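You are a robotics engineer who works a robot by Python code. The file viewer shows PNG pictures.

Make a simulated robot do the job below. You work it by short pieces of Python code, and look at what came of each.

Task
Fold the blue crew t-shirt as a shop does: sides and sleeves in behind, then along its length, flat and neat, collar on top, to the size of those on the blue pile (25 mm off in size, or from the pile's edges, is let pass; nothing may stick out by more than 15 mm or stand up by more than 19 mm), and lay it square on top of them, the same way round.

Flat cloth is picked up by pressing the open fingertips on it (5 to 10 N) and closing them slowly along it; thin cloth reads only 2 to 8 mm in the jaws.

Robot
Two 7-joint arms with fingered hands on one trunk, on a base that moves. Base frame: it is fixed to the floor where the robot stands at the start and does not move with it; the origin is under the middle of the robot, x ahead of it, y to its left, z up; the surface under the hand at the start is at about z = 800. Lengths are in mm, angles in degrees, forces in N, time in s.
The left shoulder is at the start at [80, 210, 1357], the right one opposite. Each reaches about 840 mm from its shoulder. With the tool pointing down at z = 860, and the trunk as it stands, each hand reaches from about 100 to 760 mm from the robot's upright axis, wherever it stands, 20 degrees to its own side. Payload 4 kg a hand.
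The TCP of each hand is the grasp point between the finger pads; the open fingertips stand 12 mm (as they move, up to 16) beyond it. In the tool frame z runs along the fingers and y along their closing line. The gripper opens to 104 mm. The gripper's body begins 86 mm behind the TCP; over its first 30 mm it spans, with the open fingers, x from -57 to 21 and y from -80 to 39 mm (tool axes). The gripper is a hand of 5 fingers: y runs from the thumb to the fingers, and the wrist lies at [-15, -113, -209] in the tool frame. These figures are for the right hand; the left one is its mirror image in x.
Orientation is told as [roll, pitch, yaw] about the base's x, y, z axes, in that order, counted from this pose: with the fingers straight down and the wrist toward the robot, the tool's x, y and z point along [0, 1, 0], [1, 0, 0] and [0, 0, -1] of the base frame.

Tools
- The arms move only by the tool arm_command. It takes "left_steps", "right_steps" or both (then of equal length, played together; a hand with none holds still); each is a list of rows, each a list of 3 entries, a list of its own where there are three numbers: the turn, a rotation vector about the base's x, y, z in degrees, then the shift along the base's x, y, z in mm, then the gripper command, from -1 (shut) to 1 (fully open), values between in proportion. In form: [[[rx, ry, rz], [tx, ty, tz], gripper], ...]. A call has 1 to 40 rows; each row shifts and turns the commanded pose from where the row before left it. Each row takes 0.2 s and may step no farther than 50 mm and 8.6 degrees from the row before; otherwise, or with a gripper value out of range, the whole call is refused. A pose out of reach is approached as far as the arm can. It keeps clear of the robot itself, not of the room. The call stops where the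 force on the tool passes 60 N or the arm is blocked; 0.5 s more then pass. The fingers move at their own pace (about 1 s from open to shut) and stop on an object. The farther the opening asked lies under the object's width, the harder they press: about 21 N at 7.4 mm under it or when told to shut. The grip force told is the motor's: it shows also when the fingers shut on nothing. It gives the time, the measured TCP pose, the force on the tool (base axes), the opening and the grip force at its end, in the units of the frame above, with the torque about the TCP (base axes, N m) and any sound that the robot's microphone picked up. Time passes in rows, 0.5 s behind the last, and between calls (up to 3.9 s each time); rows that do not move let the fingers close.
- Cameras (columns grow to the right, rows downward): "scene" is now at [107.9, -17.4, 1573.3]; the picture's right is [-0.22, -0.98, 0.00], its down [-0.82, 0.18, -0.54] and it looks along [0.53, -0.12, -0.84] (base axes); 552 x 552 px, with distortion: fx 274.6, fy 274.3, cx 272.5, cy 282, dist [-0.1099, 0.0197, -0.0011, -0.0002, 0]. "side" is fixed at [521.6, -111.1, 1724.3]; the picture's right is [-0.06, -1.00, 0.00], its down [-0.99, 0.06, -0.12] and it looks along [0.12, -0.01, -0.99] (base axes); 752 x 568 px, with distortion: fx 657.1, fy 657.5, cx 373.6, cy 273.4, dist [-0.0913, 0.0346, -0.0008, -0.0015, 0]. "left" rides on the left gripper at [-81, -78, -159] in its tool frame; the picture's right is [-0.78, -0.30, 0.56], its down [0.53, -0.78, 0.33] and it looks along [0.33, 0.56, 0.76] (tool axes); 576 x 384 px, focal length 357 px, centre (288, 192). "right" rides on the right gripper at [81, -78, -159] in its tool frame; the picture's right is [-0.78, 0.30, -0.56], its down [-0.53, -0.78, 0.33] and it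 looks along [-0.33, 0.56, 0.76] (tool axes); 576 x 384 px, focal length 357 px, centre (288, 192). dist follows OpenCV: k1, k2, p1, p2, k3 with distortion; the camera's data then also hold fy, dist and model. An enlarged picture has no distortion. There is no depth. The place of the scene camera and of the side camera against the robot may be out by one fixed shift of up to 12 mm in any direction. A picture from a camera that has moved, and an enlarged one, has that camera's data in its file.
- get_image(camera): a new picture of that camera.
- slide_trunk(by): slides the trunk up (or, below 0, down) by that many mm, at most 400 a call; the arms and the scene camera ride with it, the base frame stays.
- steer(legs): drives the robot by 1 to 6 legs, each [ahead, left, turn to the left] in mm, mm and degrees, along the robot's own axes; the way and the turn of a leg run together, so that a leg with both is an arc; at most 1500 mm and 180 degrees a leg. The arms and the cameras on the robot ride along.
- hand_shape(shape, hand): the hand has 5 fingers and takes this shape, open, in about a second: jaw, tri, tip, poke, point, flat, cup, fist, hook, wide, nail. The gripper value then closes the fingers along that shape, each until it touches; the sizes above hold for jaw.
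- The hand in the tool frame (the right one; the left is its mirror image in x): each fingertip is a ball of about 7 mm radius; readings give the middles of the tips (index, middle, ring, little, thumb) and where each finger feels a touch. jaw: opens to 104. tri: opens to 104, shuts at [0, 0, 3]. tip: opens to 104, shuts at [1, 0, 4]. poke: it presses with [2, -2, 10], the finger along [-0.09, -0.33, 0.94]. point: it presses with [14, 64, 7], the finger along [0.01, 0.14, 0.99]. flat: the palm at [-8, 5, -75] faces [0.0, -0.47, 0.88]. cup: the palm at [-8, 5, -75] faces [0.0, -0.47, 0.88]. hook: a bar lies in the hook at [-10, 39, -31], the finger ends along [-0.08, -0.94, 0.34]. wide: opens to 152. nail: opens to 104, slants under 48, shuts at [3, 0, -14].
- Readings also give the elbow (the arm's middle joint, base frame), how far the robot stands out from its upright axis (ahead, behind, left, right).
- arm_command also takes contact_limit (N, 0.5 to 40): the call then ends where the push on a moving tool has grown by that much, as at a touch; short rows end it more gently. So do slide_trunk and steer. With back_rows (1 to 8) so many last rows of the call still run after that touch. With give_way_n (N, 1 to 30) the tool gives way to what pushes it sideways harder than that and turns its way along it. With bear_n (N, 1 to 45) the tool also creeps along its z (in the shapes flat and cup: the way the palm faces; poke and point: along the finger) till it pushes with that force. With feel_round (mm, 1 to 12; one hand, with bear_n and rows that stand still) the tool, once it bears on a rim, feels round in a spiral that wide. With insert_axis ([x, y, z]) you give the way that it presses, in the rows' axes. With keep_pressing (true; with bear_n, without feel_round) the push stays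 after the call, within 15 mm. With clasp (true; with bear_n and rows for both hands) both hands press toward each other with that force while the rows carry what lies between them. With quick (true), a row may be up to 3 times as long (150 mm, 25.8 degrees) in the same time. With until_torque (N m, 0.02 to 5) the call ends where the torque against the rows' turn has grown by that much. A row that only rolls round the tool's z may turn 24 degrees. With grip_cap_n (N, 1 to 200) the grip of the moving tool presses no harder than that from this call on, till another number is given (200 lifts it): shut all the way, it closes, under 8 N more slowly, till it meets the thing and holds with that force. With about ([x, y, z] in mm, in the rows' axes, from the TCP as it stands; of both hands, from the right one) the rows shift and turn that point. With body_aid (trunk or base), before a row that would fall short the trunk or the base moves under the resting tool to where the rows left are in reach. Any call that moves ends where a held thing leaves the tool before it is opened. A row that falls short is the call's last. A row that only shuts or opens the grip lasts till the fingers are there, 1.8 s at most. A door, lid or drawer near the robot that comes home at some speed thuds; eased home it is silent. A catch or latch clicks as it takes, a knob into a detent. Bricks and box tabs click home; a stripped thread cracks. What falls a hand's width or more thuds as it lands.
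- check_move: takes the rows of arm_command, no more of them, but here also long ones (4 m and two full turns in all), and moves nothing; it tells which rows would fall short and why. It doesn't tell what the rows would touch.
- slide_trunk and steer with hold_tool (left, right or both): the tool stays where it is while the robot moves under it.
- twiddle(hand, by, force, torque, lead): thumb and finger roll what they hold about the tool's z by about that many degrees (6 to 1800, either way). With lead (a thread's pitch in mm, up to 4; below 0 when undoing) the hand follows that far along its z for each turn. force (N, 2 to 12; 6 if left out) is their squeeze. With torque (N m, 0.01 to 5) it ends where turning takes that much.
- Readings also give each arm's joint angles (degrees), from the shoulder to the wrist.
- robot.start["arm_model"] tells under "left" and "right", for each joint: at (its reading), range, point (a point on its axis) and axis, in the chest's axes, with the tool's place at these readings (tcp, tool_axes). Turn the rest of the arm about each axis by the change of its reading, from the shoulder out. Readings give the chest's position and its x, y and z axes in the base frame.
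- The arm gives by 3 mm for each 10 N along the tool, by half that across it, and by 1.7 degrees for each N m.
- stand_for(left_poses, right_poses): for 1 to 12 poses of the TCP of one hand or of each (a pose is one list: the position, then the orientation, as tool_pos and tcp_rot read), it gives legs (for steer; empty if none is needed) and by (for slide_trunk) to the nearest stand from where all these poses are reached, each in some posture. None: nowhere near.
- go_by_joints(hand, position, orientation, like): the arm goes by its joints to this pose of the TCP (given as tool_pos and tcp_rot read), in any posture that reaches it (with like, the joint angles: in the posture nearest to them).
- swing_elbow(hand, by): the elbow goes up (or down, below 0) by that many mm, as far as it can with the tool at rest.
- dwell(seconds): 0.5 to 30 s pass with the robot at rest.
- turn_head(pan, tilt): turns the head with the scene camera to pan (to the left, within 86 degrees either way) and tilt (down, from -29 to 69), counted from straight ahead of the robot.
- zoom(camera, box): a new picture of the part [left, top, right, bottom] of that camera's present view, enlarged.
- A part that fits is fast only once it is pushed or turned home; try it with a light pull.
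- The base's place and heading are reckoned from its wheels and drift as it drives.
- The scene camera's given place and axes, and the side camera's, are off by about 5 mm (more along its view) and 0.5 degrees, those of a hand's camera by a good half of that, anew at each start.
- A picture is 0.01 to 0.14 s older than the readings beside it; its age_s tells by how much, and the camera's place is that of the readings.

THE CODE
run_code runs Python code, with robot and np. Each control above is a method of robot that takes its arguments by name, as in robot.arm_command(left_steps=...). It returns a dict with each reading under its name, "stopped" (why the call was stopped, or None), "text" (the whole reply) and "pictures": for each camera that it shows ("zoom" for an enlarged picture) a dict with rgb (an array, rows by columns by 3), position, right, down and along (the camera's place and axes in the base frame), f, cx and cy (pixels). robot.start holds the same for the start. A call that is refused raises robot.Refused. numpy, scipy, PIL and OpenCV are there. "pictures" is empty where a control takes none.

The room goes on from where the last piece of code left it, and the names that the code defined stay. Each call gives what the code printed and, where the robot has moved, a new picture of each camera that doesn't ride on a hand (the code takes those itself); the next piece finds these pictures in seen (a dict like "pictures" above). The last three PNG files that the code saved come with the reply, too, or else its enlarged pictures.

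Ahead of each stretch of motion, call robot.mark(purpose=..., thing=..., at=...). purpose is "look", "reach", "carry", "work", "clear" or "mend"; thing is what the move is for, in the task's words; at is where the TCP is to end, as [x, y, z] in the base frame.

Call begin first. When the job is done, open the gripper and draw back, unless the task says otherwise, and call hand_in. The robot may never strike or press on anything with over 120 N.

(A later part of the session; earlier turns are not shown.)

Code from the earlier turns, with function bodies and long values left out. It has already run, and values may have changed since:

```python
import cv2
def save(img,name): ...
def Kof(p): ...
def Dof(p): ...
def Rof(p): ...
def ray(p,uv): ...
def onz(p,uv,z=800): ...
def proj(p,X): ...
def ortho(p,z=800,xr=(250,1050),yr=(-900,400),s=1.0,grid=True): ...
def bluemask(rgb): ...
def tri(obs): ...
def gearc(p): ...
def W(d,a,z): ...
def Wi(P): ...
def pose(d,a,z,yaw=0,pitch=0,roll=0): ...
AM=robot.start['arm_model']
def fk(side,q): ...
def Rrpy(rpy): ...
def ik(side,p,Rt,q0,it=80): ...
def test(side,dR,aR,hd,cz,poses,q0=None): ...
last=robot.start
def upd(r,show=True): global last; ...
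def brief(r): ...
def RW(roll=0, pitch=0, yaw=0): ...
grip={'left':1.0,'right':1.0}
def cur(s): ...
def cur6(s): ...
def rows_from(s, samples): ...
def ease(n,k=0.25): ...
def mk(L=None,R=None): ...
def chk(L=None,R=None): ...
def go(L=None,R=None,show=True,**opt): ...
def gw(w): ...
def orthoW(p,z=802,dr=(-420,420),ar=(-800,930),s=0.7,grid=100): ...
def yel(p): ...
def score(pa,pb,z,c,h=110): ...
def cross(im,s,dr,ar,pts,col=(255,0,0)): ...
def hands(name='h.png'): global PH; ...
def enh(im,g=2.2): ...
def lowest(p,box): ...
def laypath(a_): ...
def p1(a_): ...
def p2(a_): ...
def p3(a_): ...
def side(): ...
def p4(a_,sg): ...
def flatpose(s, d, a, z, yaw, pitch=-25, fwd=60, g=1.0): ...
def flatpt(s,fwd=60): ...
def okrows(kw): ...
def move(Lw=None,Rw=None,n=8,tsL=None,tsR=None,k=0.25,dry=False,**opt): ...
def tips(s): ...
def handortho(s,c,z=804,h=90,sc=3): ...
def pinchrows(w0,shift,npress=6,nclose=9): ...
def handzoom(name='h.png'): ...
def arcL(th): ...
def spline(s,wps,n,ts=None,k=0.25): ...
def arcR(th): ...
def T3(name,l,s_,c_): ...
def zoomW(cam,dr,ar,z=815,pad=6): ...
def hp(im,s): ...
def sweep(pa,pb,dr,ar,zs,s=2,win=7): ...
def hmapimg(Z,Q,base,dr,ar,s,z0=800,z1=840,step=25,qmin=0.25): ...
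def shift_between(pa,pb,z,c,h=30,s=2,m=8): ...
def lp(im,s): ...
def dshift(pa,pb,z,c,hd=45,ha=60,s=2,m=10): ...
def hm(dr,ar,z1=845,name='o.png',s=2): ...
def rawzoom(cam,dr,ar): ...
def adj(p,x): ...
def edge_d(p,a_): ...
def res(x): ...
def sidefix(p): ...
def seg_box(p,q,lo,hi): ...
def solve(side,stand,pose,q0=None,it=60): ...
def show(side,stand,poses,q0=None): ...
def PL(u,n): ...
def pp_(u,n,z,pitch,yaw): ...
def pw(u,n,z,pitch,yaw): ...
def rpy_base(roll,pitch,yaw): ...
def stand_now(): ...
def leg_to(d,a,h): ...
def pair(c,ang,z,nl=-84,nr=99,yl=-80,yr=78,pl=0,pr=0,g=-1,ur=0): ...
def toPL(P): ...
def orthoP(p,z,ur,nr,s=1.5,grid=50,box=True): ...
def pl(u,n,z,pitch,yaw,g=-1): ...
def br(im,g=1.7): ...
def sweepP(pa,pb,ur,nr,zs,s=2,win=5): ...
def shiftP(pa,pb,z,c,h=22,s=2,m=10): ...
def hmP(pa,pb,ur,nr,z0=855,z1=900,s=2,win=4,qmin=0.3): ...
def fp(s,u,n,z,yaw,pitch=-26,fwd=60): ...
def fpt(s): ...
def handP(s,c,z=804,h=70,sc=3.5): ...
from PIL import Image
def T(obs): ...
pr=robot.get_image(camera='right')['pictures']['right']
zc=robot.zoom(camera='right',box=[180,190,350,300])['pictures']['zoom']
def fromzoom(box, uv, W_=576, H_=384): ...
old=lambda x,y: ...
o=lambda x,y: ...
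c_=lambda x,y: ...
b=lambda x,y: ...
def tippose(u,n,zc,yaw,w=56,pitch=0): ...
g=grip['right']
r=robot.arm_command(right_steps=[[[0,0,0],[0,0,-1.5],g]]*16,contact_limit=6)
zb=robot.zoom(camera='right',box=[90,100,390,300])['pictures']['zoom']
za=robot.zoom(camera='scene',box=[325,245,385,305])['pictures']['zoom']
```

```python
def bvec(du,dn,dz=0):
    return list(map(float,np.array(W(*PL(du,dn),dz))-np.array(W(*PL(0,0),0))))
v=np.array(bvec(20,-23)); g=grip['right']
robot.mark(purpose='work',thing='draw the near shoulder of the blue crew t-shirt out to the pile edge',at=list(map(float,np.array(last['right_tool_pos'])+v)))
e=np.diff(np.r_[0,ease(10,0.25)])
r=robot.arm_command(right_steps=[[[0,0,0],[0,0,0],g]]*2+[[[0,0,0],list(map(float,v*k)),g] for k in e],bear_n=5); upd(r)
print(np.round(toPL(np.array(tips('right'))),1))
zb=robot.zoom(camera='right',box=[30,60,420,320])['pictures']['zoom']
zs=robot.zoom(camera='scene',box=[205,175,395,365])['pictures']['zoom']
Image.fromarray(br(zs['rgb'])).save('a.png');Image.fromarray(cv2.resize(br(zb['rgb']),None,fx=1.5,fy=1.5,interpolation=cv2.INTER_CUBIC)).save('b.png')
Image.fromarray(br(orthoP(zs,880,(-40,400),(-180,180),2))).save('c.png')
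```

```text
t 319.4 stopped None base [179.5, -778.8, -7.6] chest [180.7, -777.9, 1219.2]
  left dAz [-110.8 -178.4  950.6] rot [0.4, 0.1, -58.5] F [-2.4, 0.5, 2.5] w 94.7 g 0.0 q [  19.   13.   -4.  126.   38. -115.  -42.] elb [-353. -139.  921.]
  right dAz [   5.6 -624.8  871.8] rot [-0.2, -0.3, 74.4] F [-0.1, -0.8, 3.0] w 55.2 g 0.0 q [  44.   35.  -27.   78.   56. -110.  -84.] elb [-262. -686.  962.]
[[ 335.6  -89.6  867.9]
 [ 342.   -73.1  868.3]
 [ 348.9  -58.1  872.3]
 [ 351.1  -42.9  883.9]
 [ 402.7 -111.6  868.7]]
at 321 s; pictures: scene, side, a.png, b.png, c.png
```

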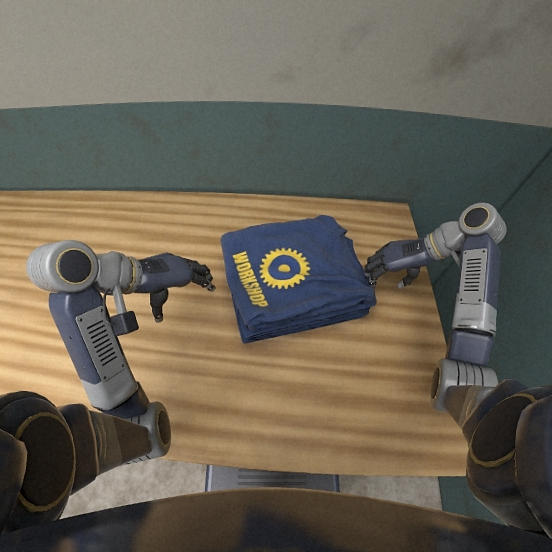

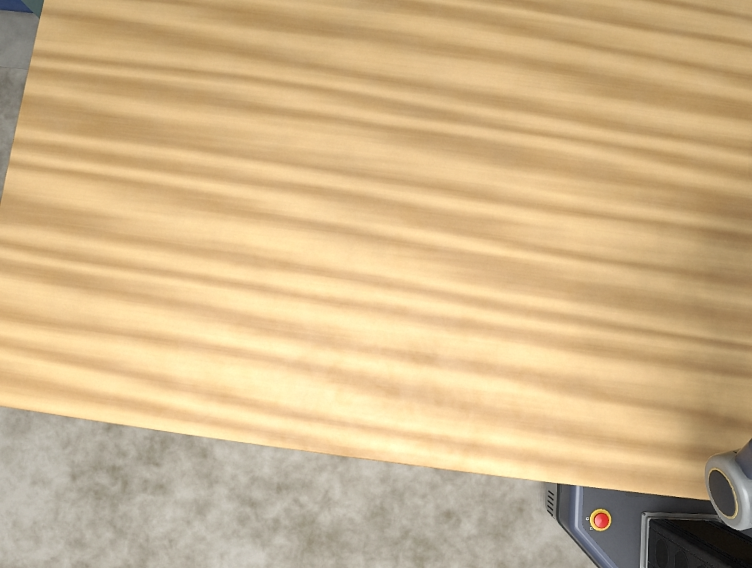

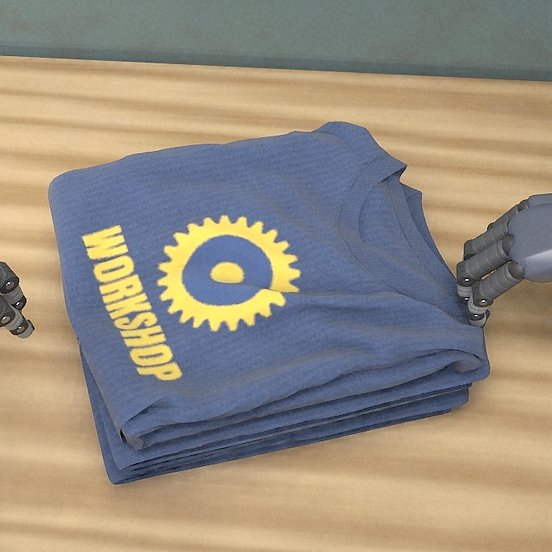

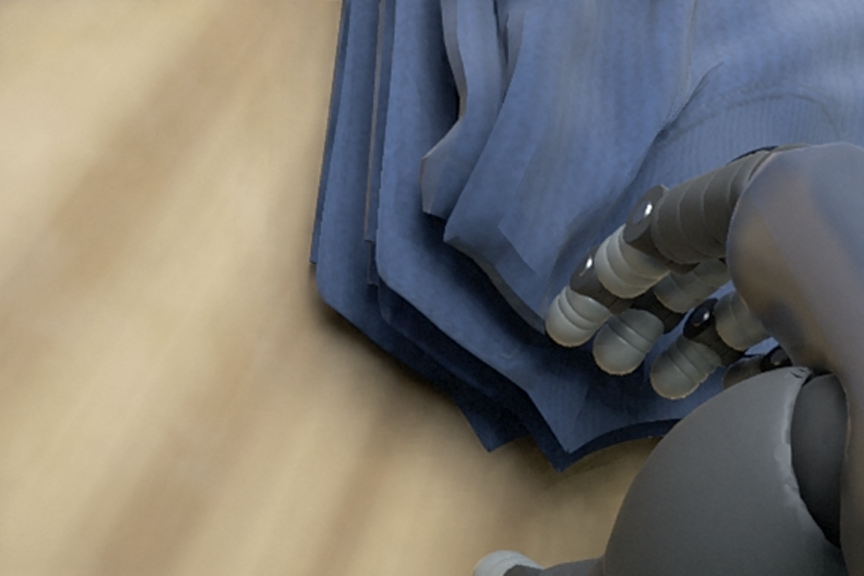

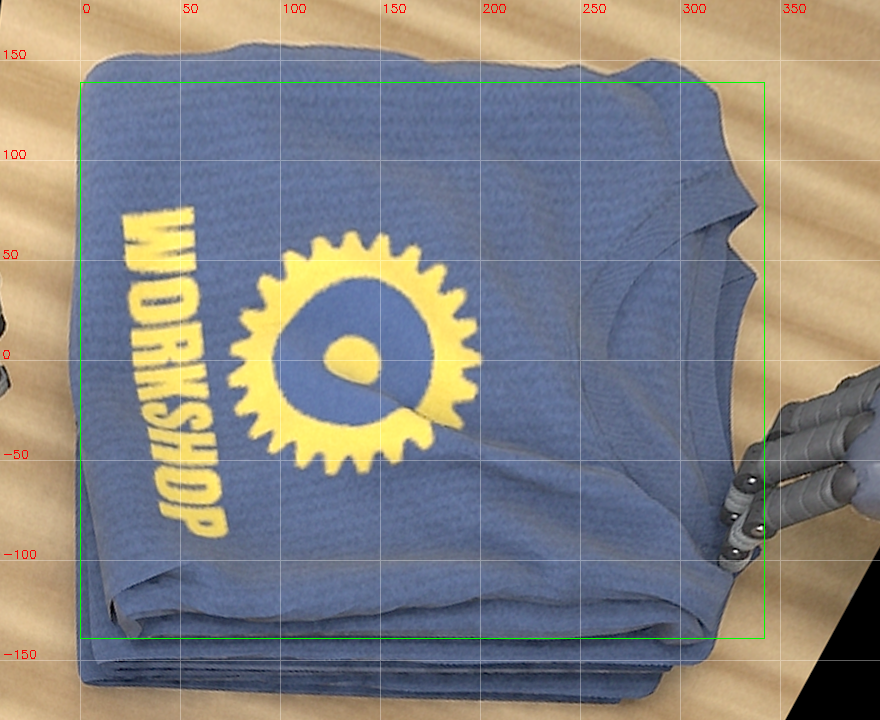

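```python
t1=tippose(314,92,912,85)
robot.mark(purpose='reach',thing='far shoulder of the blue crew t-shirt, to draw it out to the pile edge',at=list(map(float,W(*tippose(314,92,870,85)[:3]))))
r=move(None,[tippose(340,-81,885,85),tippose(339,-72,912,85),tippose(326,10,928,85),tippose(316,80,918,85),t1],n=11)
print(np.round(toPL(np.array(tips('right'))),1))
zb=robot.zoom(camera='right',box=[0,60,420,340])['pictures']['zoom']
zs=robot.zoom(camera='scene',box=[205,175,395,365])['pictures']['zoom']
Image.fromarray(br(zs['rgb'])).save('a.png');Image.fromarray(cv2.resize(br(zb['rgb']),None,fx=1.5,fy=1.5,interpolation=cv2.INTER_CUBIC)).save('b.png')
Image.fromarray(np.hstack([br(orthoP(zs,880,(220,400),(-150,180),2.4,25)),br(orthoP(zb,880,(220,400),(-150,180),2.4,25))])).save('c.png')
```

```text
t 324.0 stopped None base [179.5, -778.8, -7.6] chest [181.3, -778.0, 1219.2]
  left dAz [-110.6 -178.2  950.5] rot [0.4, 0.1, -58.5] F [-2.6, 0.7, 1.8] w 94.7 g 0.0 q [  19.   13.   -4.  126.   38. -115.  -42.] elb [-354. -139.  921.]
  right dAz [ 164.  -546.4  915.7] rot [0.0, 0.2, 74.4] F [0.0, -1.0, 1.2] w 55.9 g 0.0 q [ 22.  65. -35.  36.  68. -91. -82.] elb [-128. -674. 1077.]
[[310.   85.2 911.5]
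 [316.3 101.8 911.9]
 [323.2 116.8 915.8]
 [325.4 132.  927.3]
 [377.   63.2 912.9]]
at 325 s; pictures: scene, side, a.png, b.png, c.png
```

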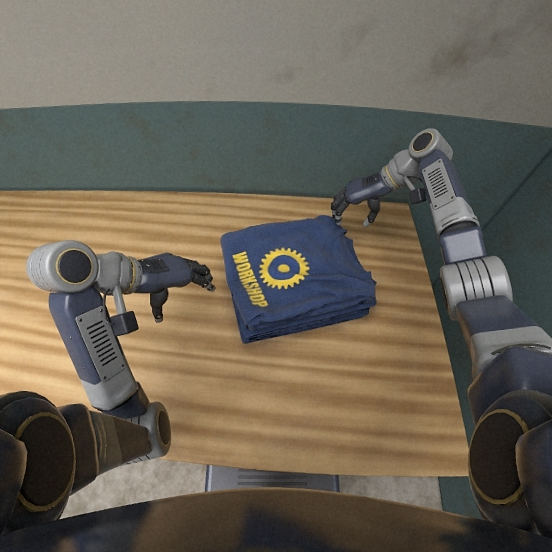

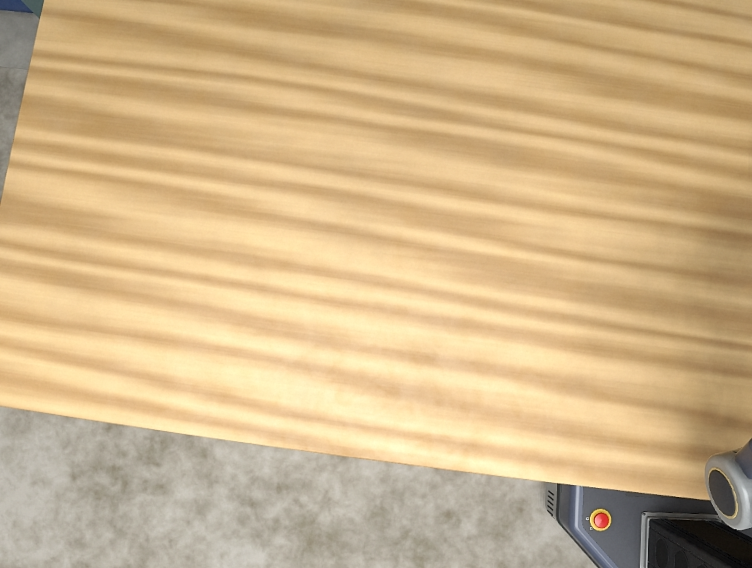

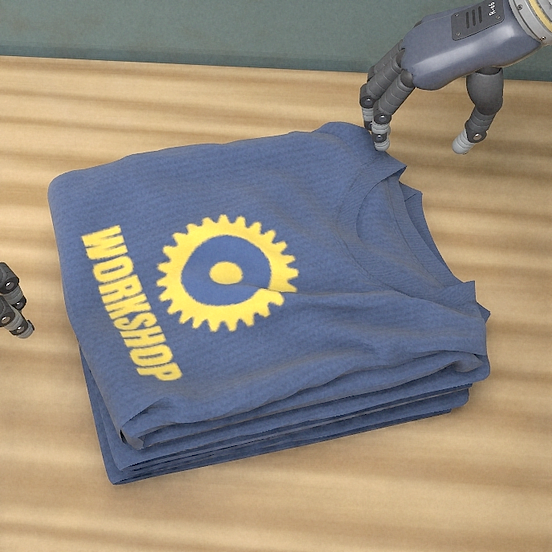

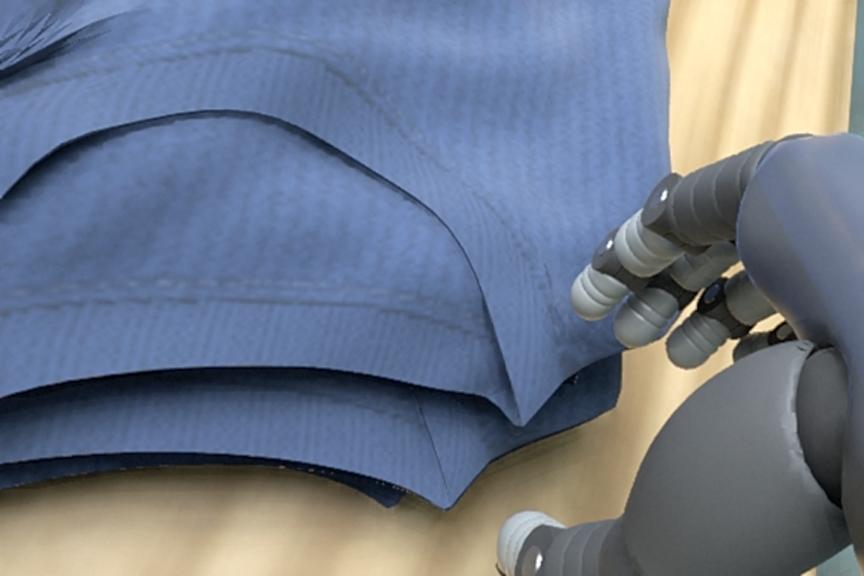

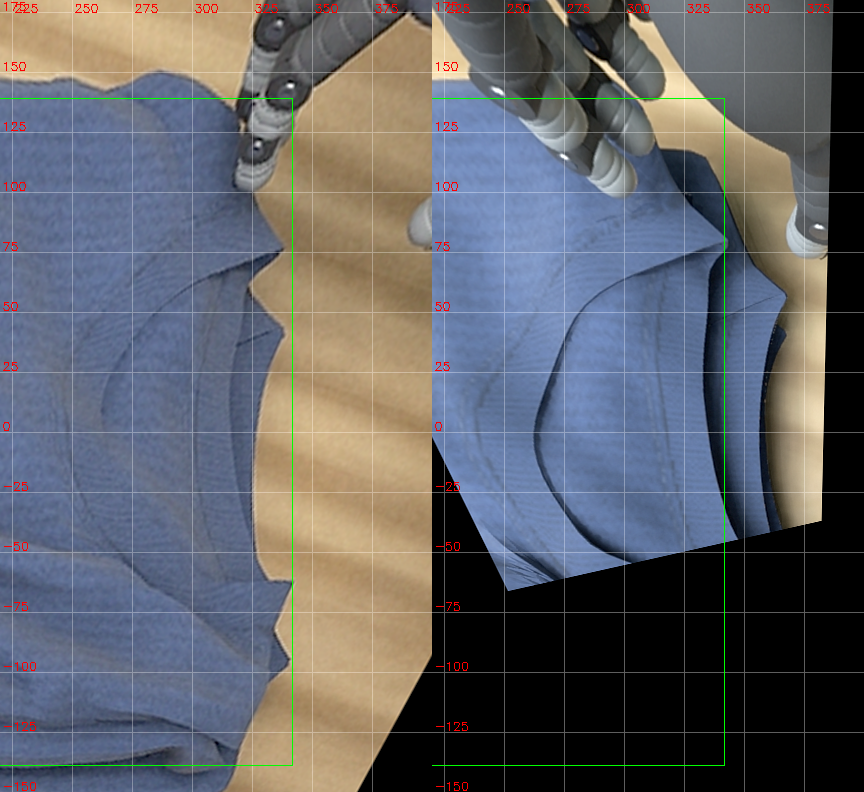

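```python
r=move(None,[tippose(316,91,900,85),tippose(316,91,876,85)],n=5)
g=grip['right']
r=robot.arm_command(right_steps=[[[0,0,0],[0,0,-1.5],g]]*12,contact_limit=6); upd(r)
tp=toPL(np.array(tips('right'))); print(np.round(tp,1))
zb=robot.zoom(camera='right',box=[90,100,390,300])['pictures']['zoom']
Image.fromarray(cv2.resize(br(zb['rgb']),None,fx=1.5,fy=1.5,interpolation=cv2.INTER_CUBIC)).save('a.png')
if r['stopped'] and tp[0,2]>860:
    v=np.array(bvec(26,-3))
    robot.mark(purpose='work',thing='draw the far shoulder of the blue crew t-shirt out to the pile edge',at=list(map(float,np.array(last['right_tool_pos'])+v)))
    rows=[[[0,0,0],[0,0,0],g]]*2+[[[0,0,0],list(map(float,v*k)),g] for k in e]
    t=robot.check_move(right_steps=rows)['text']; print(t[:200])
    if t.startswith('every'):
        r=robot.arm_command(right_steps=rows,bear_n=5); upd(r)
        print(np.round(toPL(np.array(tips('right'))),1))
zb=robot.zoom(camera='right',box=[0,60,420,340])['pictures']['zoom']
zs=robot.zoom(camera='scene',box=[205,175,395,365])['pictures']['zoom']
Image.fromarray(cv2.resize(br(zb['rgb']),None,fx=1.5,fy=1.5,interpolation=cv2.INTER_CUBIC)).save('b.png')
Image.fromarray(br(orthoP(zs,880,(-40,400),(-180,180),2))).save('c.png')
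```

```text
t 328.7 stopped None base [179.5, -778.8, -7.6] chest [181.3, -778.0, 1219.2]
  left dAz [-110.6 -178.3  950.5] rot [0.4, 0.1, -58.5] F [-2.5, 1.3, 2.1] w 94.7 g 0.0 q [  19.   13.   -4.  126.   38. -115.  -42.] elb [-354. -139.  921.]
  right dAz [ 163.1 -550.1  880.3] rot [0.0, 0.2, 74.0] F [-0.7, -1.4, 1.9] w 55.9 g 0.2 q [ 22.  63. -34.  33.  67. -88. -86.] elb [-134. -671. 1066.]
t 331.1 stopped stopped in row 8 (right hand): the force on the tool changed by as much as was asked; the commanded pose now lies on the row's line, as far along as the tool got base [179.5, -778.8, -7.6] chest [180.7, -777.8, 1219.1]
  left dAz [-110.8 -178.3  950.5] rot [0.3, 0.1, -58.5] F [-2.5, 0.3, 1.6] w 94.7 g 0.1 q [  19.   13.   -4.  126.   38. -115.  -42.] elb [-353. -139.  921.]
  right dAz [ 163.2 -548.8  874.8] rot [0.0, -0.1, 74.0] F [0.8, 0.2, 2.3] w 54.6 g 0.1 q [ 22.  62. -34.  32.  67. -87. -86.] elb [-133. -669. 1065.]
[[312.9  83.7 870. ]
 [318.6 100.5 871.2]
 [325.6 115.5 875.1]
 [327.9 130.7 886.6]
 [379.   61.5 871.8]]
every row is in reach
right fingertips at the last pose, as now bent (base frame): [[769.0, -1061.0, 869.0], [785.0, -1065.0, 869.0], [802.0, -1070.0, 873.0], [817.0, -1071.0, 885.0], [755.0, -1130.0,
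t 334.9 stopped None base [179.5, -778.8, -7.6] chest [180.8, -777.4, 1219.2]
  left dAz [-110.8 -177.9  950.5] rot [0.3, 0.0, -58.5] F [-3.2, -0.1, 2.9] w 94.7 g 0.0 q [  19.   13.   -4.  126.   38. -115.  -42.] elb [-353. -139.  921.]
  right dAz [ 168.  -573.   871.7] rot [-0.1, -0.3, 74.2] F [0.7, 3.5, 3.7] w 55.4 g 0.1 q [ 22.  65. -33.  26.  67. -88. -92.] elb [-128. -673. 1076.]
[[336.1  80.4 868.4]
 [342.9  97.5 868.2]
 [349.9 112.5 872.1]
 [352.2 127.6 883.7]
 [403.5  58.7 868.6]]
at 336 s; pictures: scene, side, a.png, b.png, c.png
```

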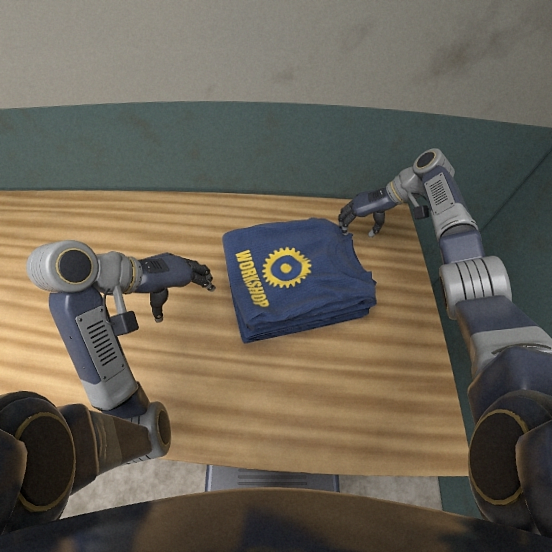

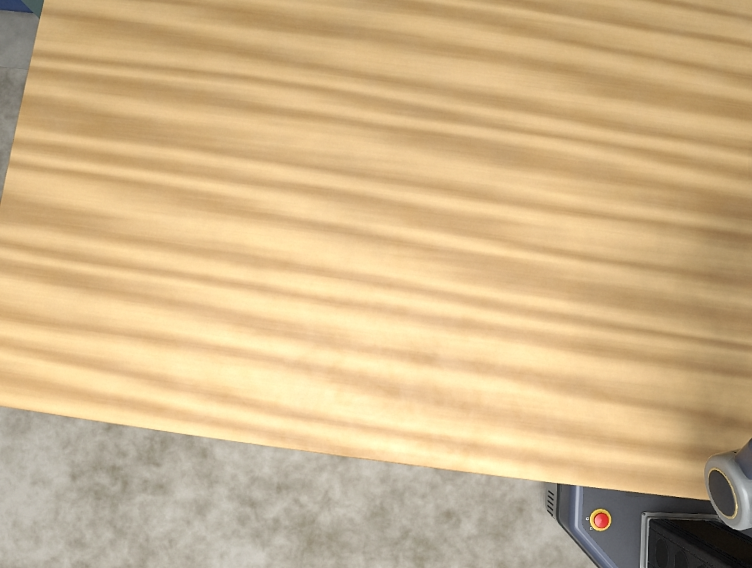

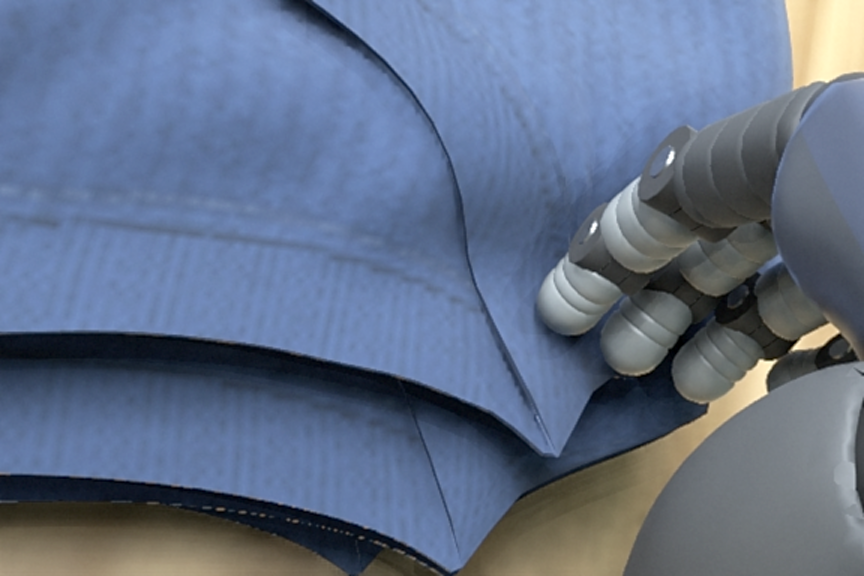

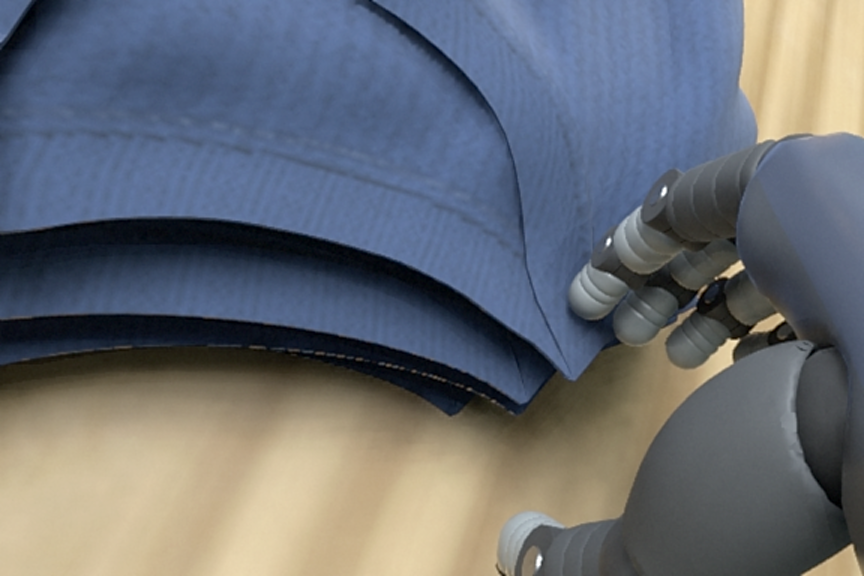

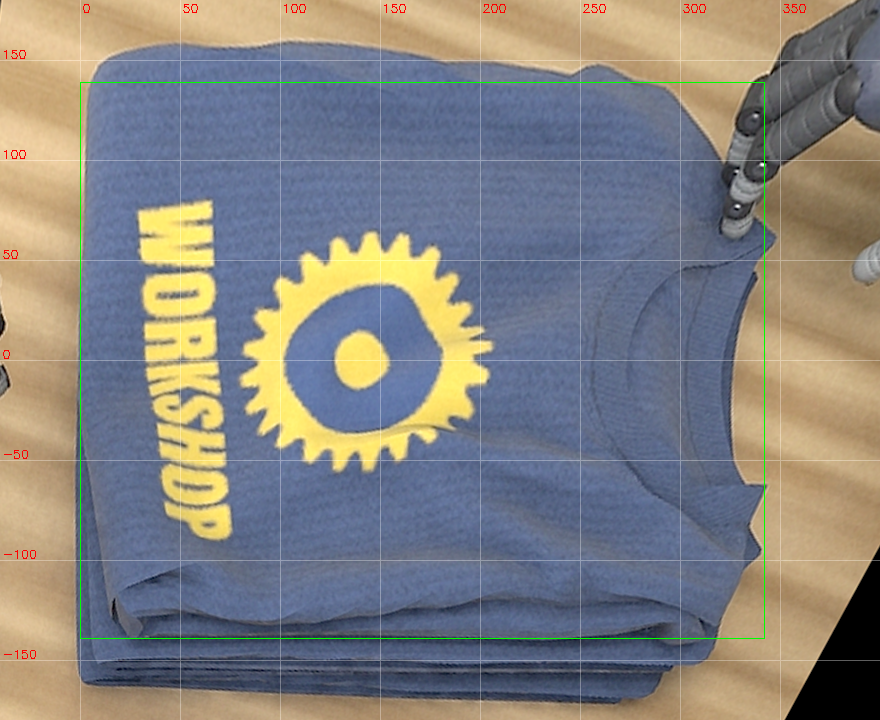

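```python
t1=tippose(322,-80,925,85)
robot.mark(purpose='reach',thing='near shoulder of the blue crew t-shirt, to smooth out the ridge',at=list(map(float,W(*t1[:3]))))
r=move(None,[tippose(339,88,885,85),tippose(337,78,912,85),tippose(330,0,930,85),t1],n=10)
print(np.round(toPL(np.array(tips('right'))),1))
zr=robot.zoom(camera='right',box=[0,0,576,384])['pictures']['zoom']
zs=robot.zoom(camera='scene',box=[205,175,395,365])['pictures']['zoom']
Image.fromarray(cv2.resize(br(zs['rgb']),None,fx=1.5,fy=1.5,interpolation=cv2.INTER_CUBIC)).save('a.png');Image.fromarray(cv2.resize(br(zr['rgb']),None,fx=1.5,fy=1.5,interpolation=cv2.INTER_CUBIC)).save('b.png')
Image.fromarray(br(orthoP(zs,880,(-40,400),(-180,180),2))).save('c.png')
```

```text
t 339.2 stopped None base [179.5, -778.8, -7.6] chest [180.7, -778.1, 1218.6]
  left dAz [-110.8 -178.4  950.4] rot [0.3, 0.1, -58.5] F [-2.2, 1.9, 2.7] w 94.7 g 0.1 q [  19.   13.   -4.  126.   38. -115.  -42.] elb [-354. -138.  921.]
  right dAz [   2.6 -609.5  927.3] rot [0.0, 0.5, 74.2] F [0.7, 0.4, -1.0] w 55.2 g 0.0 q [  54.   46.  -48.   85.   73. -105.  -69.] elb [-259. -746.  998.]
[[ 320.2  -88.6  923.3]
 [ 326.6  -71.1  923.3]
 [ 333.5  -56.1  927.2]
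 [ 335.7  -40.9  938.7]
 [ 387.2 -109.9  924.7]]
at 340 s; pictures: scene, side, a.png, b.png, c.png
```

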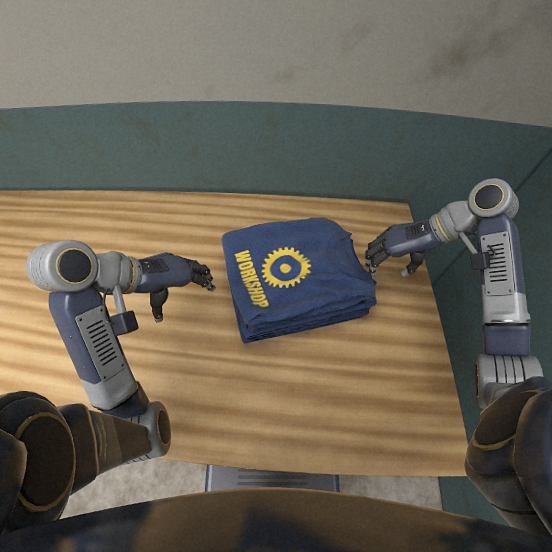

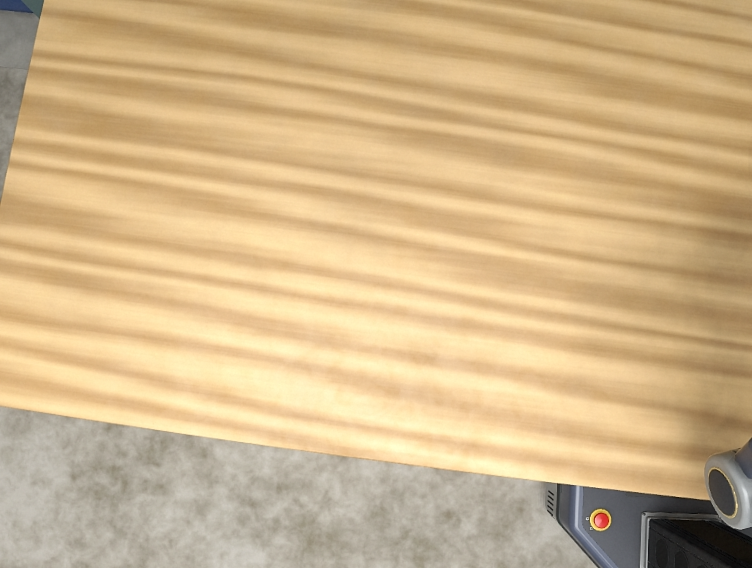

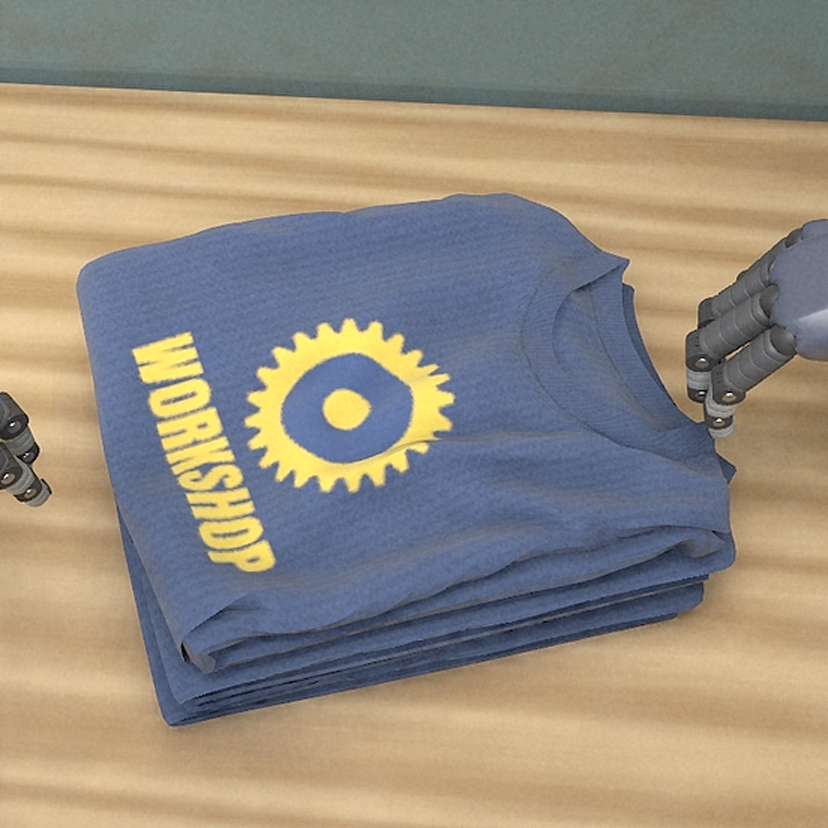

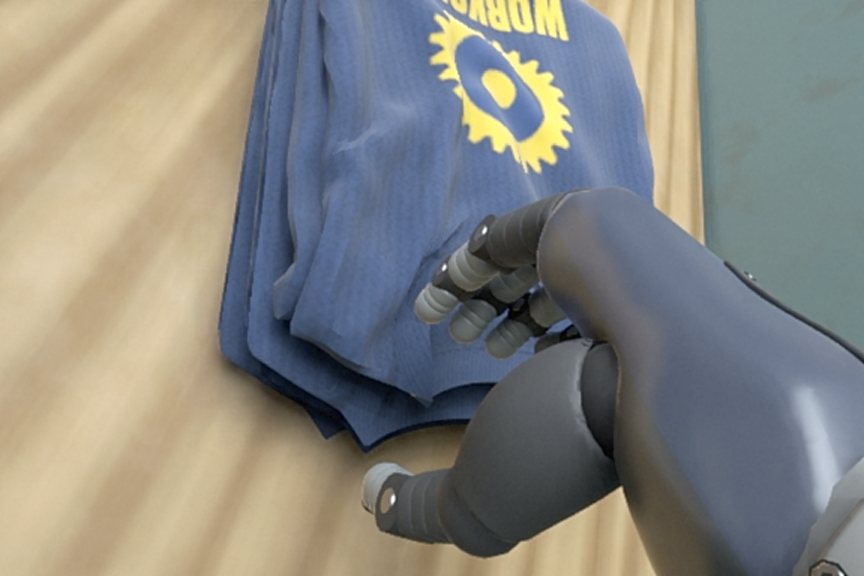

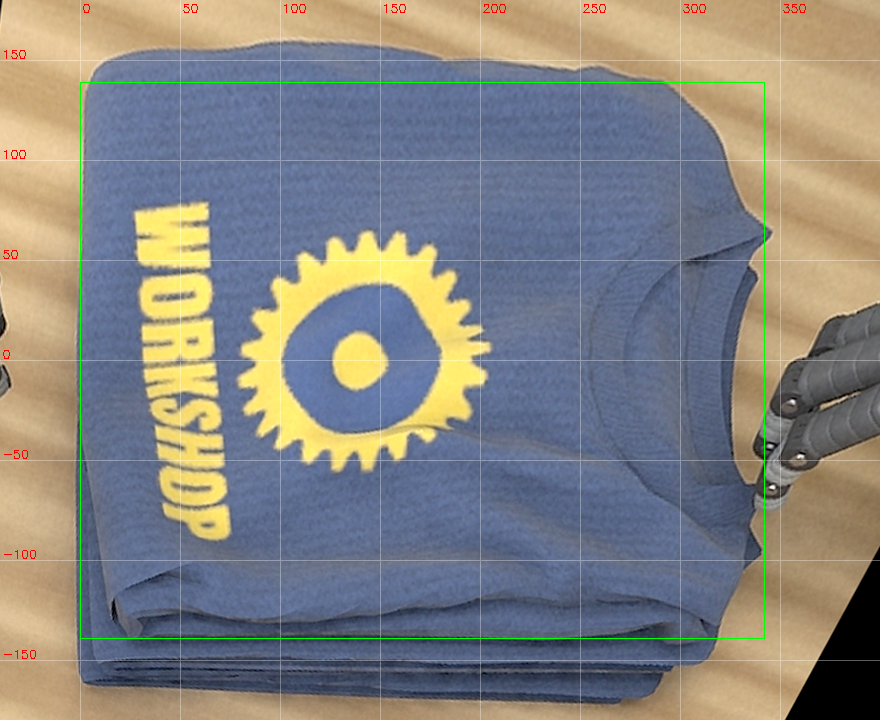

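```python
YL,YR=-12,50; PT=-25
LP=[(125,-95),(45,-92),(40,5),(45,100),(125,100)]
RP=[(292,-85),(207,-88),(200,-15),(212,100),(295,95)]
Lw=[fp('left',*LP[0],925,YL,PT),fp('left',*LP[0],875,YL,PT)]; Rw=[fp('right',*RP[0],925,YR,PT),fp('right',*RP[0],875,YR,PT)]
print(np.round(Lw),np.round(Rw))
move(Lw,Rw,n=14,dry=True)
for a_,b_ in zip(LP[1:],RP[1:]):
    Lw+=[fp('left',*a_,875,YL,PT)]; Rw+=[fp('right',*b_,875,YR,PT)]
move(Lw,Rw,n=38,tsL=[0,3,4,5,6,7,8],tsR=[0,3,4,5,6,7,8],dry=True)
```

```text
[[-100. -389.  866.    0.  -25.  -12.    1.]
 [-100. -389.  816.    0.  -25.  -12.    1.]] [[ -31. -569.  866.    0.  -25.   50.    1.]
 [ -31. -569.  816.    0.  -25.   50.    1.]]
NOT MOVED, rows 14 every row is in reach
left fingertips at the last pose, as now bent (base frame): [[584.0, -890.0, 838.0], [592.0, -874.0, 837.0], [597.0, -859.0, 841.0], [592.0, -840.0, 857.0], [487.0, -843.0, 790.0]]
right fingertips at the last pose, as now bent (base frame): [[592.0, -1027.0, 827.0], [604.0, -1040.0, 827.0], [613.0, -1054.0, 831.0], [621.0, -1067.0, 843.0], [547.0, -1072.0, 798.0]]
NOT MOVED, rows 38 every row is in reach
left fingertips at the last pose, as now bent (base frame): [[777.0, -866.0, 838.0], [785.0, -849.0, 838.0], [791.0, -834.0, 841.0], [785.0, -816.0, 857.0], [680.0, -818.0, 790.0]]
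right fingertips at the last pose, as now bent (base frame): [[771.0, -1008.0, 827.0], [782.0, -1020.0, 827.0], [792.0, -1034.0, 831.0], [800.0, -1047.0, 843.0], [725.0, -1053.0, 798.0]]
at 343 s; pictures: scene, side
```

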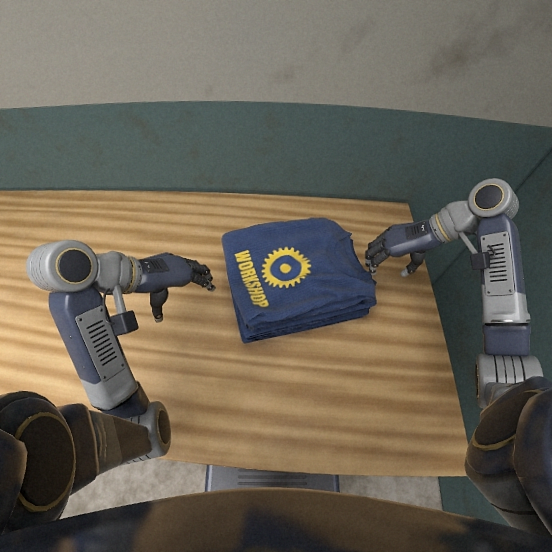

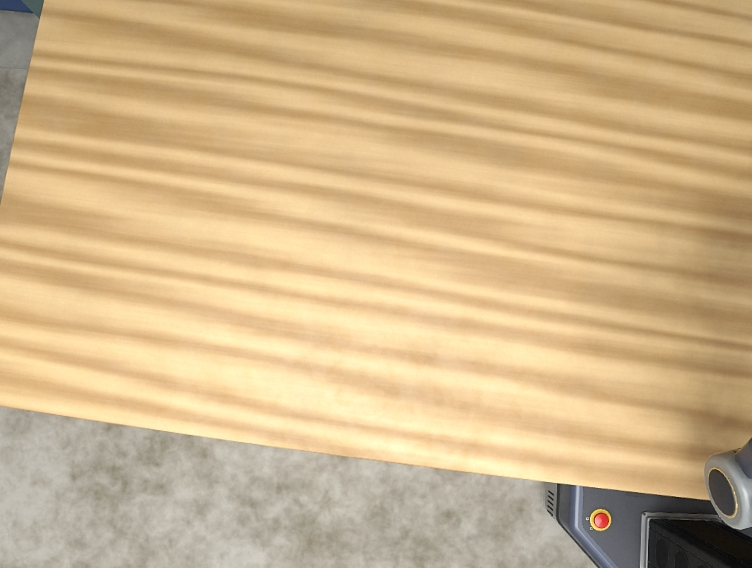

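```python
st=list(stand_now())+[last['chest position'][2]]
for dz in (0,80):
    s2=st[:3]+[st[3]+dz]; print('trunk',dz)
    show('left',s2,Lw,np.array(last['left_joint angles'])); show('right',s2,Rw,np.array(last['right_joint angles']))
```

```text
trunk 0
l [-100 -389  866    0  -25  -12] err 0 mg 34 body 0 [ 14 -26 -55 113 -49 -40  32] elb [-538 -183  952] wr [-284 -335 1008]
l [-100 -389  816    0  -25  -12] err 0 mg 41 body 0 [  9 -25 -48 105 -55 -33  43] elb [-537 -172  951] wr [-284 -335  958]
l [-122 -312  816    0  -25  -12] err 0 mg 32 body 5 [ -9 -34 -21 114 -42 -24  34] elb [-579 -133  978] wr [-306 -258  958]
l [ -31 -277  816    0  -25  -12] err 0 mg 40 body 53 [-22 -17   0 107 -13 -29  15] elb [-498 -123  936] wr [-216 -223  958]
l [  60 -253  816    0  -25  -12] err 0 mg 53 body 58 [-26   0  14  94   6 -32  -7] elb [-418 -156  918] wr [-124 -199  958]
l [  85 -329  816    0  -25  -12] err 0 mg 62 body 47 [-32   8   9  85 -15 -33  15] elb [-379 -173  918] wr [ -99 -275  958]
r [ -31 -569  866    0  -25   50] err 0 mg 26 body 58 [ 61   2 -27 102  62 -89 -74] elb [-388 -576  917] wr [-143 -725 1008]
r [ -31 -569  816    0  -25   50] err 0 mg 30 body 47 [ 53   0 -18  94  61 -85 -83] elb [-394 -566  918] wr [-143 -725  958]
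r [ -60 -489  816    0  -25   50] err 0 mg 40 body 9 [ 40 -13 -15 104  57 -75 -80] elb [-448 -531  929] wr [-172 -645  958]
r [   7 -460  816    0  -25   50] err 0 mg 51 body 54 [ 35  -1 -23  94  56 -64 -70] elb [-399 -573  918] wr [-104 -616  958]
r [ 120 -435  816    0  -25   50] err 0 mg 64 body 107 [ 26  23 -31  71  63 -51 -63] elb [-289 -626  934] wr [   9 -592  958]
r [ 141 -516  816    0  -25   50] err 0 mg 56 body 127 [ 33  29 -28  63  71 -59 -73] elb [-270 -650  946] wr [  30 -672  958]
trunk 80
l [-100 -389  866    0  -25  -12] err 0 mg 25 body 0 [ 36 -41 -50  99 -40 -11   8] elb [-570 -276 1080] wr [-284 -335 1008]
l [-100 -389  816    0  -25  -12] err 0 mg 26 body 0 [ 40 -40 -48  89 -42  -2  11] elb [-557 -286 1075] wr [-284 -335  958]
l [-122 -312  816    0  -25  -12] err 0 mg 31 body 0 [ 12 -35 -26  97 -33  -4  18] elb [-582 -197 1062] wr [-306 -258  958]
l [ -31 -277  816    0  -25  -12] err 0 mg 50 body 41 [ -9 -16  -9  91 -16 -14  15] elb [-500 -144 1015] wr [-216 -223  958]
l [  60 -253  816    0  -25  -12] err 0 mg 66 body 58 [-23   0  11  78  11 -17 -13] elb [-419 -155  998] wr [-124 -199  958]
l [  85 -329  816    0  -25  -12] err 0 mg 68 body 47 [-31   8   9  70 -25 -18  26] elb [-379 -173  998] wr [ -99 -275  958]
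r [ -31 -569  866    0  -25   50] err 0 mg 32 body 44 [ 60  -1 -24  89  62 -83 -88] elb [-396 -563  998] wr [-143 -725 1008]
r [ -31 -569  816    0  -25   50] err 0 mg 37 body 47 [ 52   0 -17  79  63 -78 -97] elb [-394 -566  998] wr [-143 -725  958]
r [ -60 -489  816    0  -25   50] err 0 mg 47 body 10 [ 41 -12 -15  88  62 -68 -94] elb [-445 -531 1009] wr [-172 -645  958]
r [   7 -460  816    0  -25   50] err 0 mg 58 body 54 [ 36  -1 -24  79  64 -57 -85] elb [-399 -573  998] wr [-104 -616  958]
r [ 120 -435  816    0  -25   50] err 0 mg 53 body 106 [ 23  23 -30  55  76 -44 -82] elb [-285 -622 1015] wr [   9 -592  958]
r [ 141 -516  816    0  -25   50] err 0 mg 43 body 126 [ 28  29 -25  45  80 -53 -91] elb [-261 -641 1027] wr [  30 -672  958]
at 343 s; pictures: none, as the robot has not moved
```

```python
for YL,YR in ((-45,62),(-55,70)):
    print(YL,YR)
    Lw=[fp('left',*LP[0],925,YL,PT)]+[fp('left',*a_,875,YL,PT) for a_ in LP]; Rw=[fp('right',*RP[0],925,YR,PT)]+[fp('right',*a_,875,YR,PT) for a_ in RP]
    show('left',st,Lw,np.array(last['left_joint angles'])); show('right',st,Rw,np.array(last['right_joint angles']))
print(AM['left']['range'],AM['right']['range'])
```

```text
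-45 62
l [ -94 -372  866    0  -25  -45] err 0 mg 31 body 30 [  2 -17 -20 116  32 -49 -43] elb [-503 -161  935] wr [-219 -226 1008]
l [ -94 -372  816    0  -25  -45] err 0 mg 40 body 31 [  0 -18 -17 107  39 -41 -53] elb [-511 -158  938] wr [-219 -226  958]
l [-116 -295  816    0  -25  -45] err 0 mg 35 body 62 [ -1 -24   1 112  56 -52 -70] elb [-541 -163  952] wr [-241 -149  958]
l [ -25 -260  816    0  -25  -45] err 0 mg 49 body 58 [ -1  -5   7  98  56 -61 -68] elb [-444 -162  920] wr [-150 -114  958]
l [  67 -235  816    0  -25  -45] err 0 mg 51 body 67 [  2  13   8  80  55 -64 -70] elb [-349 -156  921] wr [-58 -90 958]
l [  91 -312  816    0  -25  -45] err 0 mg 63 body 68 [ -6  17   2  76  51 -52 -62] elb [-332 -162  925] wr [ -33 -166  958]
r [ -26 -573  866    0  -25   62] err 0 mg 22 body 97 [ 69  13 -40  93  71 -93 -77] elb [-366 -633  922] wr [-103 -749 1008]
r [ -26 -573  816    0  -25   62] err 0 mg 24 body 86 [ 65  10 -35  85  68 -91 -86] elb [-369 -615  919] wr [-103 -749  958]
r [ -55 -493  816    0  -25   62] err 0 mg 28 body 37 [ 51  -4 -26  97  60 -87 -84] elb [-407 -556  919] wr [-132 -669  958]
r [  12 -464  816    0  -25   62] err 0 mg 42 body 80 [ 45   9 -35  86  65 -73 -76] elb [-361 -607  919] wr [ -64 -640  958]
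r [ 125 -440  816    0  -25   62] err 0 mg 56 body 136 [ 29  32 -38  60  78 -59 -76] elb [-250 -653  956] wr [  49 -616  958]
r [ 146 -520  816    0  -25   62] err 0 mg 47 body 156 [ 33  39 -34  49  83 -67 -85] elb [-230 -676  974] wr [  70 -696  958]
-55 70
l [ -90 -368  866    0  -25  -55] err 0 mg 35 body 45 [  4 -11 -16 112  45 -60 -55] elb [-474 -162  926] wr [-188 -202 1008]
l [ -90 -368  816    0  -25  -55] err 0 mg 43 body 45 [  2 -13 -14 104  50 -54 -65] elb [-484 -162  929] wr [-188 -202  958]
l [-112 -291  816    0  -25  -55] err 0 mg 40 body 53 [  3 -17   2 107  60 -67 -77] elb [-506 -171  937] wr [-210 -125  958]
l [ -21 -256  816    0  -25  -55] err 0 mg 42 body 57 [  5   2   6  92  59 -73 -76] elb [-408 -162  917] wr [-119  -91  958]
l [  71 -231  816    0  -25  -55] err 0 mg 42 body 86 [ 10  20   1  72  59 -73 -78] elb [-317 -140  929] wr [-27 -66 958]
l [  95 -307  816    0  -25  -55] err 0 mg 54 body 88 [  2  23  -5  68  59 -61 -72] elb [-302 -147  933] wr [  -2 -142  958]
r [ -22 -576  866    0  -25   70] err 0 mg 23 body 129 [ 73  23 -52  86  80 -92 -80] elb [-354 -681  936] wr [ -73 -761 1008]
r [ -22 -576  816    0  -25   70] err 0 mg 25 body 121 [ 72  20 -52  79  78 -90 -88] elb [-358 -669  932] wr [ -73 -761  958]
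r [ -51 -496  816    0  -25   70] err 0 mg 25 body 67 [ 62   4 -41  91  64 -90 -86] elb [-386 -588  917] wr [-103 -681  958]
r [  16 -467  816    0  -25   70] err 0 mg 41 body 110 [ 53  18 -49  80  74 -74 -79] elb [-335 -650  929] wr [ -35 -652  958]
r [ 129 -442  816    0  -25   70] err 0 mg 48 body 155 [ 29  40 -42  50  88 -64 -84] elb [-220 -667  977] wr [  78 -627  958]
r [ 150 -523  816    0  -25   70] err 0 mg 35 body 172 [ 30  47 -35  37  89 -73 -94] elb [-198 -682 1000] wr [  99 -708  958]
[[-107.0, 107.0], [-66.0, 124.0], [-147.0, 147.0], [2.0, 147.0], [-164.0, 164.0], [-115.0, 115.0], [-172.0, 172.0]] [[-107.0, 107.0], [-66.0, 124.0], [-147.0, 147.0], [2.0, 147.0], [-164.0, 164.0], [-115.0, 115.0], [-172.0, 172.0]]
at 343 s; pictures: none, as the robot has not moved
```

```python
YL,YR=-50,55
Ll=fp('left',-25,205,975,-70,-18); Rh=fp('right',300,-80,935,YR,PT)
print(toPL(np.array(Ll[:3])+Rrpy(Ll[3:6])@np.array([-81,-78,-159.])))
robot.mark(purpose='reach',thing='folded blue crew t-shirt, to press it flat',at=list(map(float,W(*Ll[:3]))))
try: upd(robot.hand_shape(shape='flat',hand='both'))
except robot.Refused as ex:
    print(ex); upd(robot.hand_shape(shape='flat',hand='left')); upd(robot.hand_shape(shape='flat',hand='right'))
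grip['left']=grip['right']=1.0
r=move([Ll],[Rh],n=11)
zl=robot.zoom(camera='left',box=[0,0,576,384])['pictures']['zoom']
zr=robot.zoom(camera='right',box=[0,0,576,384])['pictures']['zoom']
up=lambda im,f=1.6: cv2.resize(br(im),None,fx=f,fy=f,interpolation=cv2.INTER_CUBIC)
Image.fromarray(up(zl['rgb'])).save('a.png');Image.fromarray(up(zr['rgb'])).save('b.png')
Image.fromarray(br(orthoP(zl,875,(-40,400),(-100,200),2,25))).save('c.png'); print(toPL(Wi(zl['position'])),toPL(Wi(zr['position'])))
```

```text
[[-184.5  113.6 1047.6]]
no such shape or hand
t 344.7 stopped None base [179.5, -778.8, -7.6] chest [180.9, -778.1, 1218.6]
  left dAz [-110.7 -178.5  950.6] rot [0.3, 0.1, -58.5] F [-1.7, 1.0, 2.6] w 96.0 g 0.0 q [  19.   13.   -4.  126.   38. -115.  -42.] elb [-354. -138.  921.]
  right dAz [   2.7 -609.8  926.9] rot [0.1, 0.5, 74.2] F [1.1, 0.5, -0.9] w 55.2 g 0.0 q [  54.   46.  -48.   85.   73. -105.  -69.] elb [-259. -746.  998.]
t 345.6 stopped None base [179.5, -778.8, -7.6] chest [180.9, -778.1, 1218.6]
  left dAz [-110.6 -178.3  950.5] rot [0.4, 0.1, -58.5] F [-2.0, 0.6, 2.5] w 0.0 g 0.1 q [  19.   13.   -4.  126.   38. -115.  -42.] elb [-354. -138.  921.]
  right dAz [   2.6 -609.7  927. ] rot [0.1, 0.5, 74.2] F [1.3, 0.4, -0.8] w 96.0 g 0.0 q [  54.   46.  -48.   85.   73. -105.  -69.] elb [-259. -746.  998.]
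t 348.5 stopped None base [179.5, -778.8, -7.6] chest [181.2, -777.9, 1218.6]
  left dAz [ 152.8 -120.4  920. ] rot [0.0, -18.2, -80.9] F [-4.0, 0.1, 2.3] w 0.0 g 0.0 q [ 19.  59.  -0.  34.  56. -94. -89.] elb [-170.  -64. 1046.]
  right dAz [ -21.6 -577.1  876.5] rot [-0.1, -24.8, 44.4] F [1.5, 0.6, -1.3] w 0.0 g 0.1 q [ 72.  10. -41.  98.  68. -90. -73.] elb [-374. -616.  919.]
[[-186.4  113.1 1046.8]] [[ 334.7 -266.8  988.5]]
at 349 s; pictures: scene, side, a.png, b.png, c.png
```

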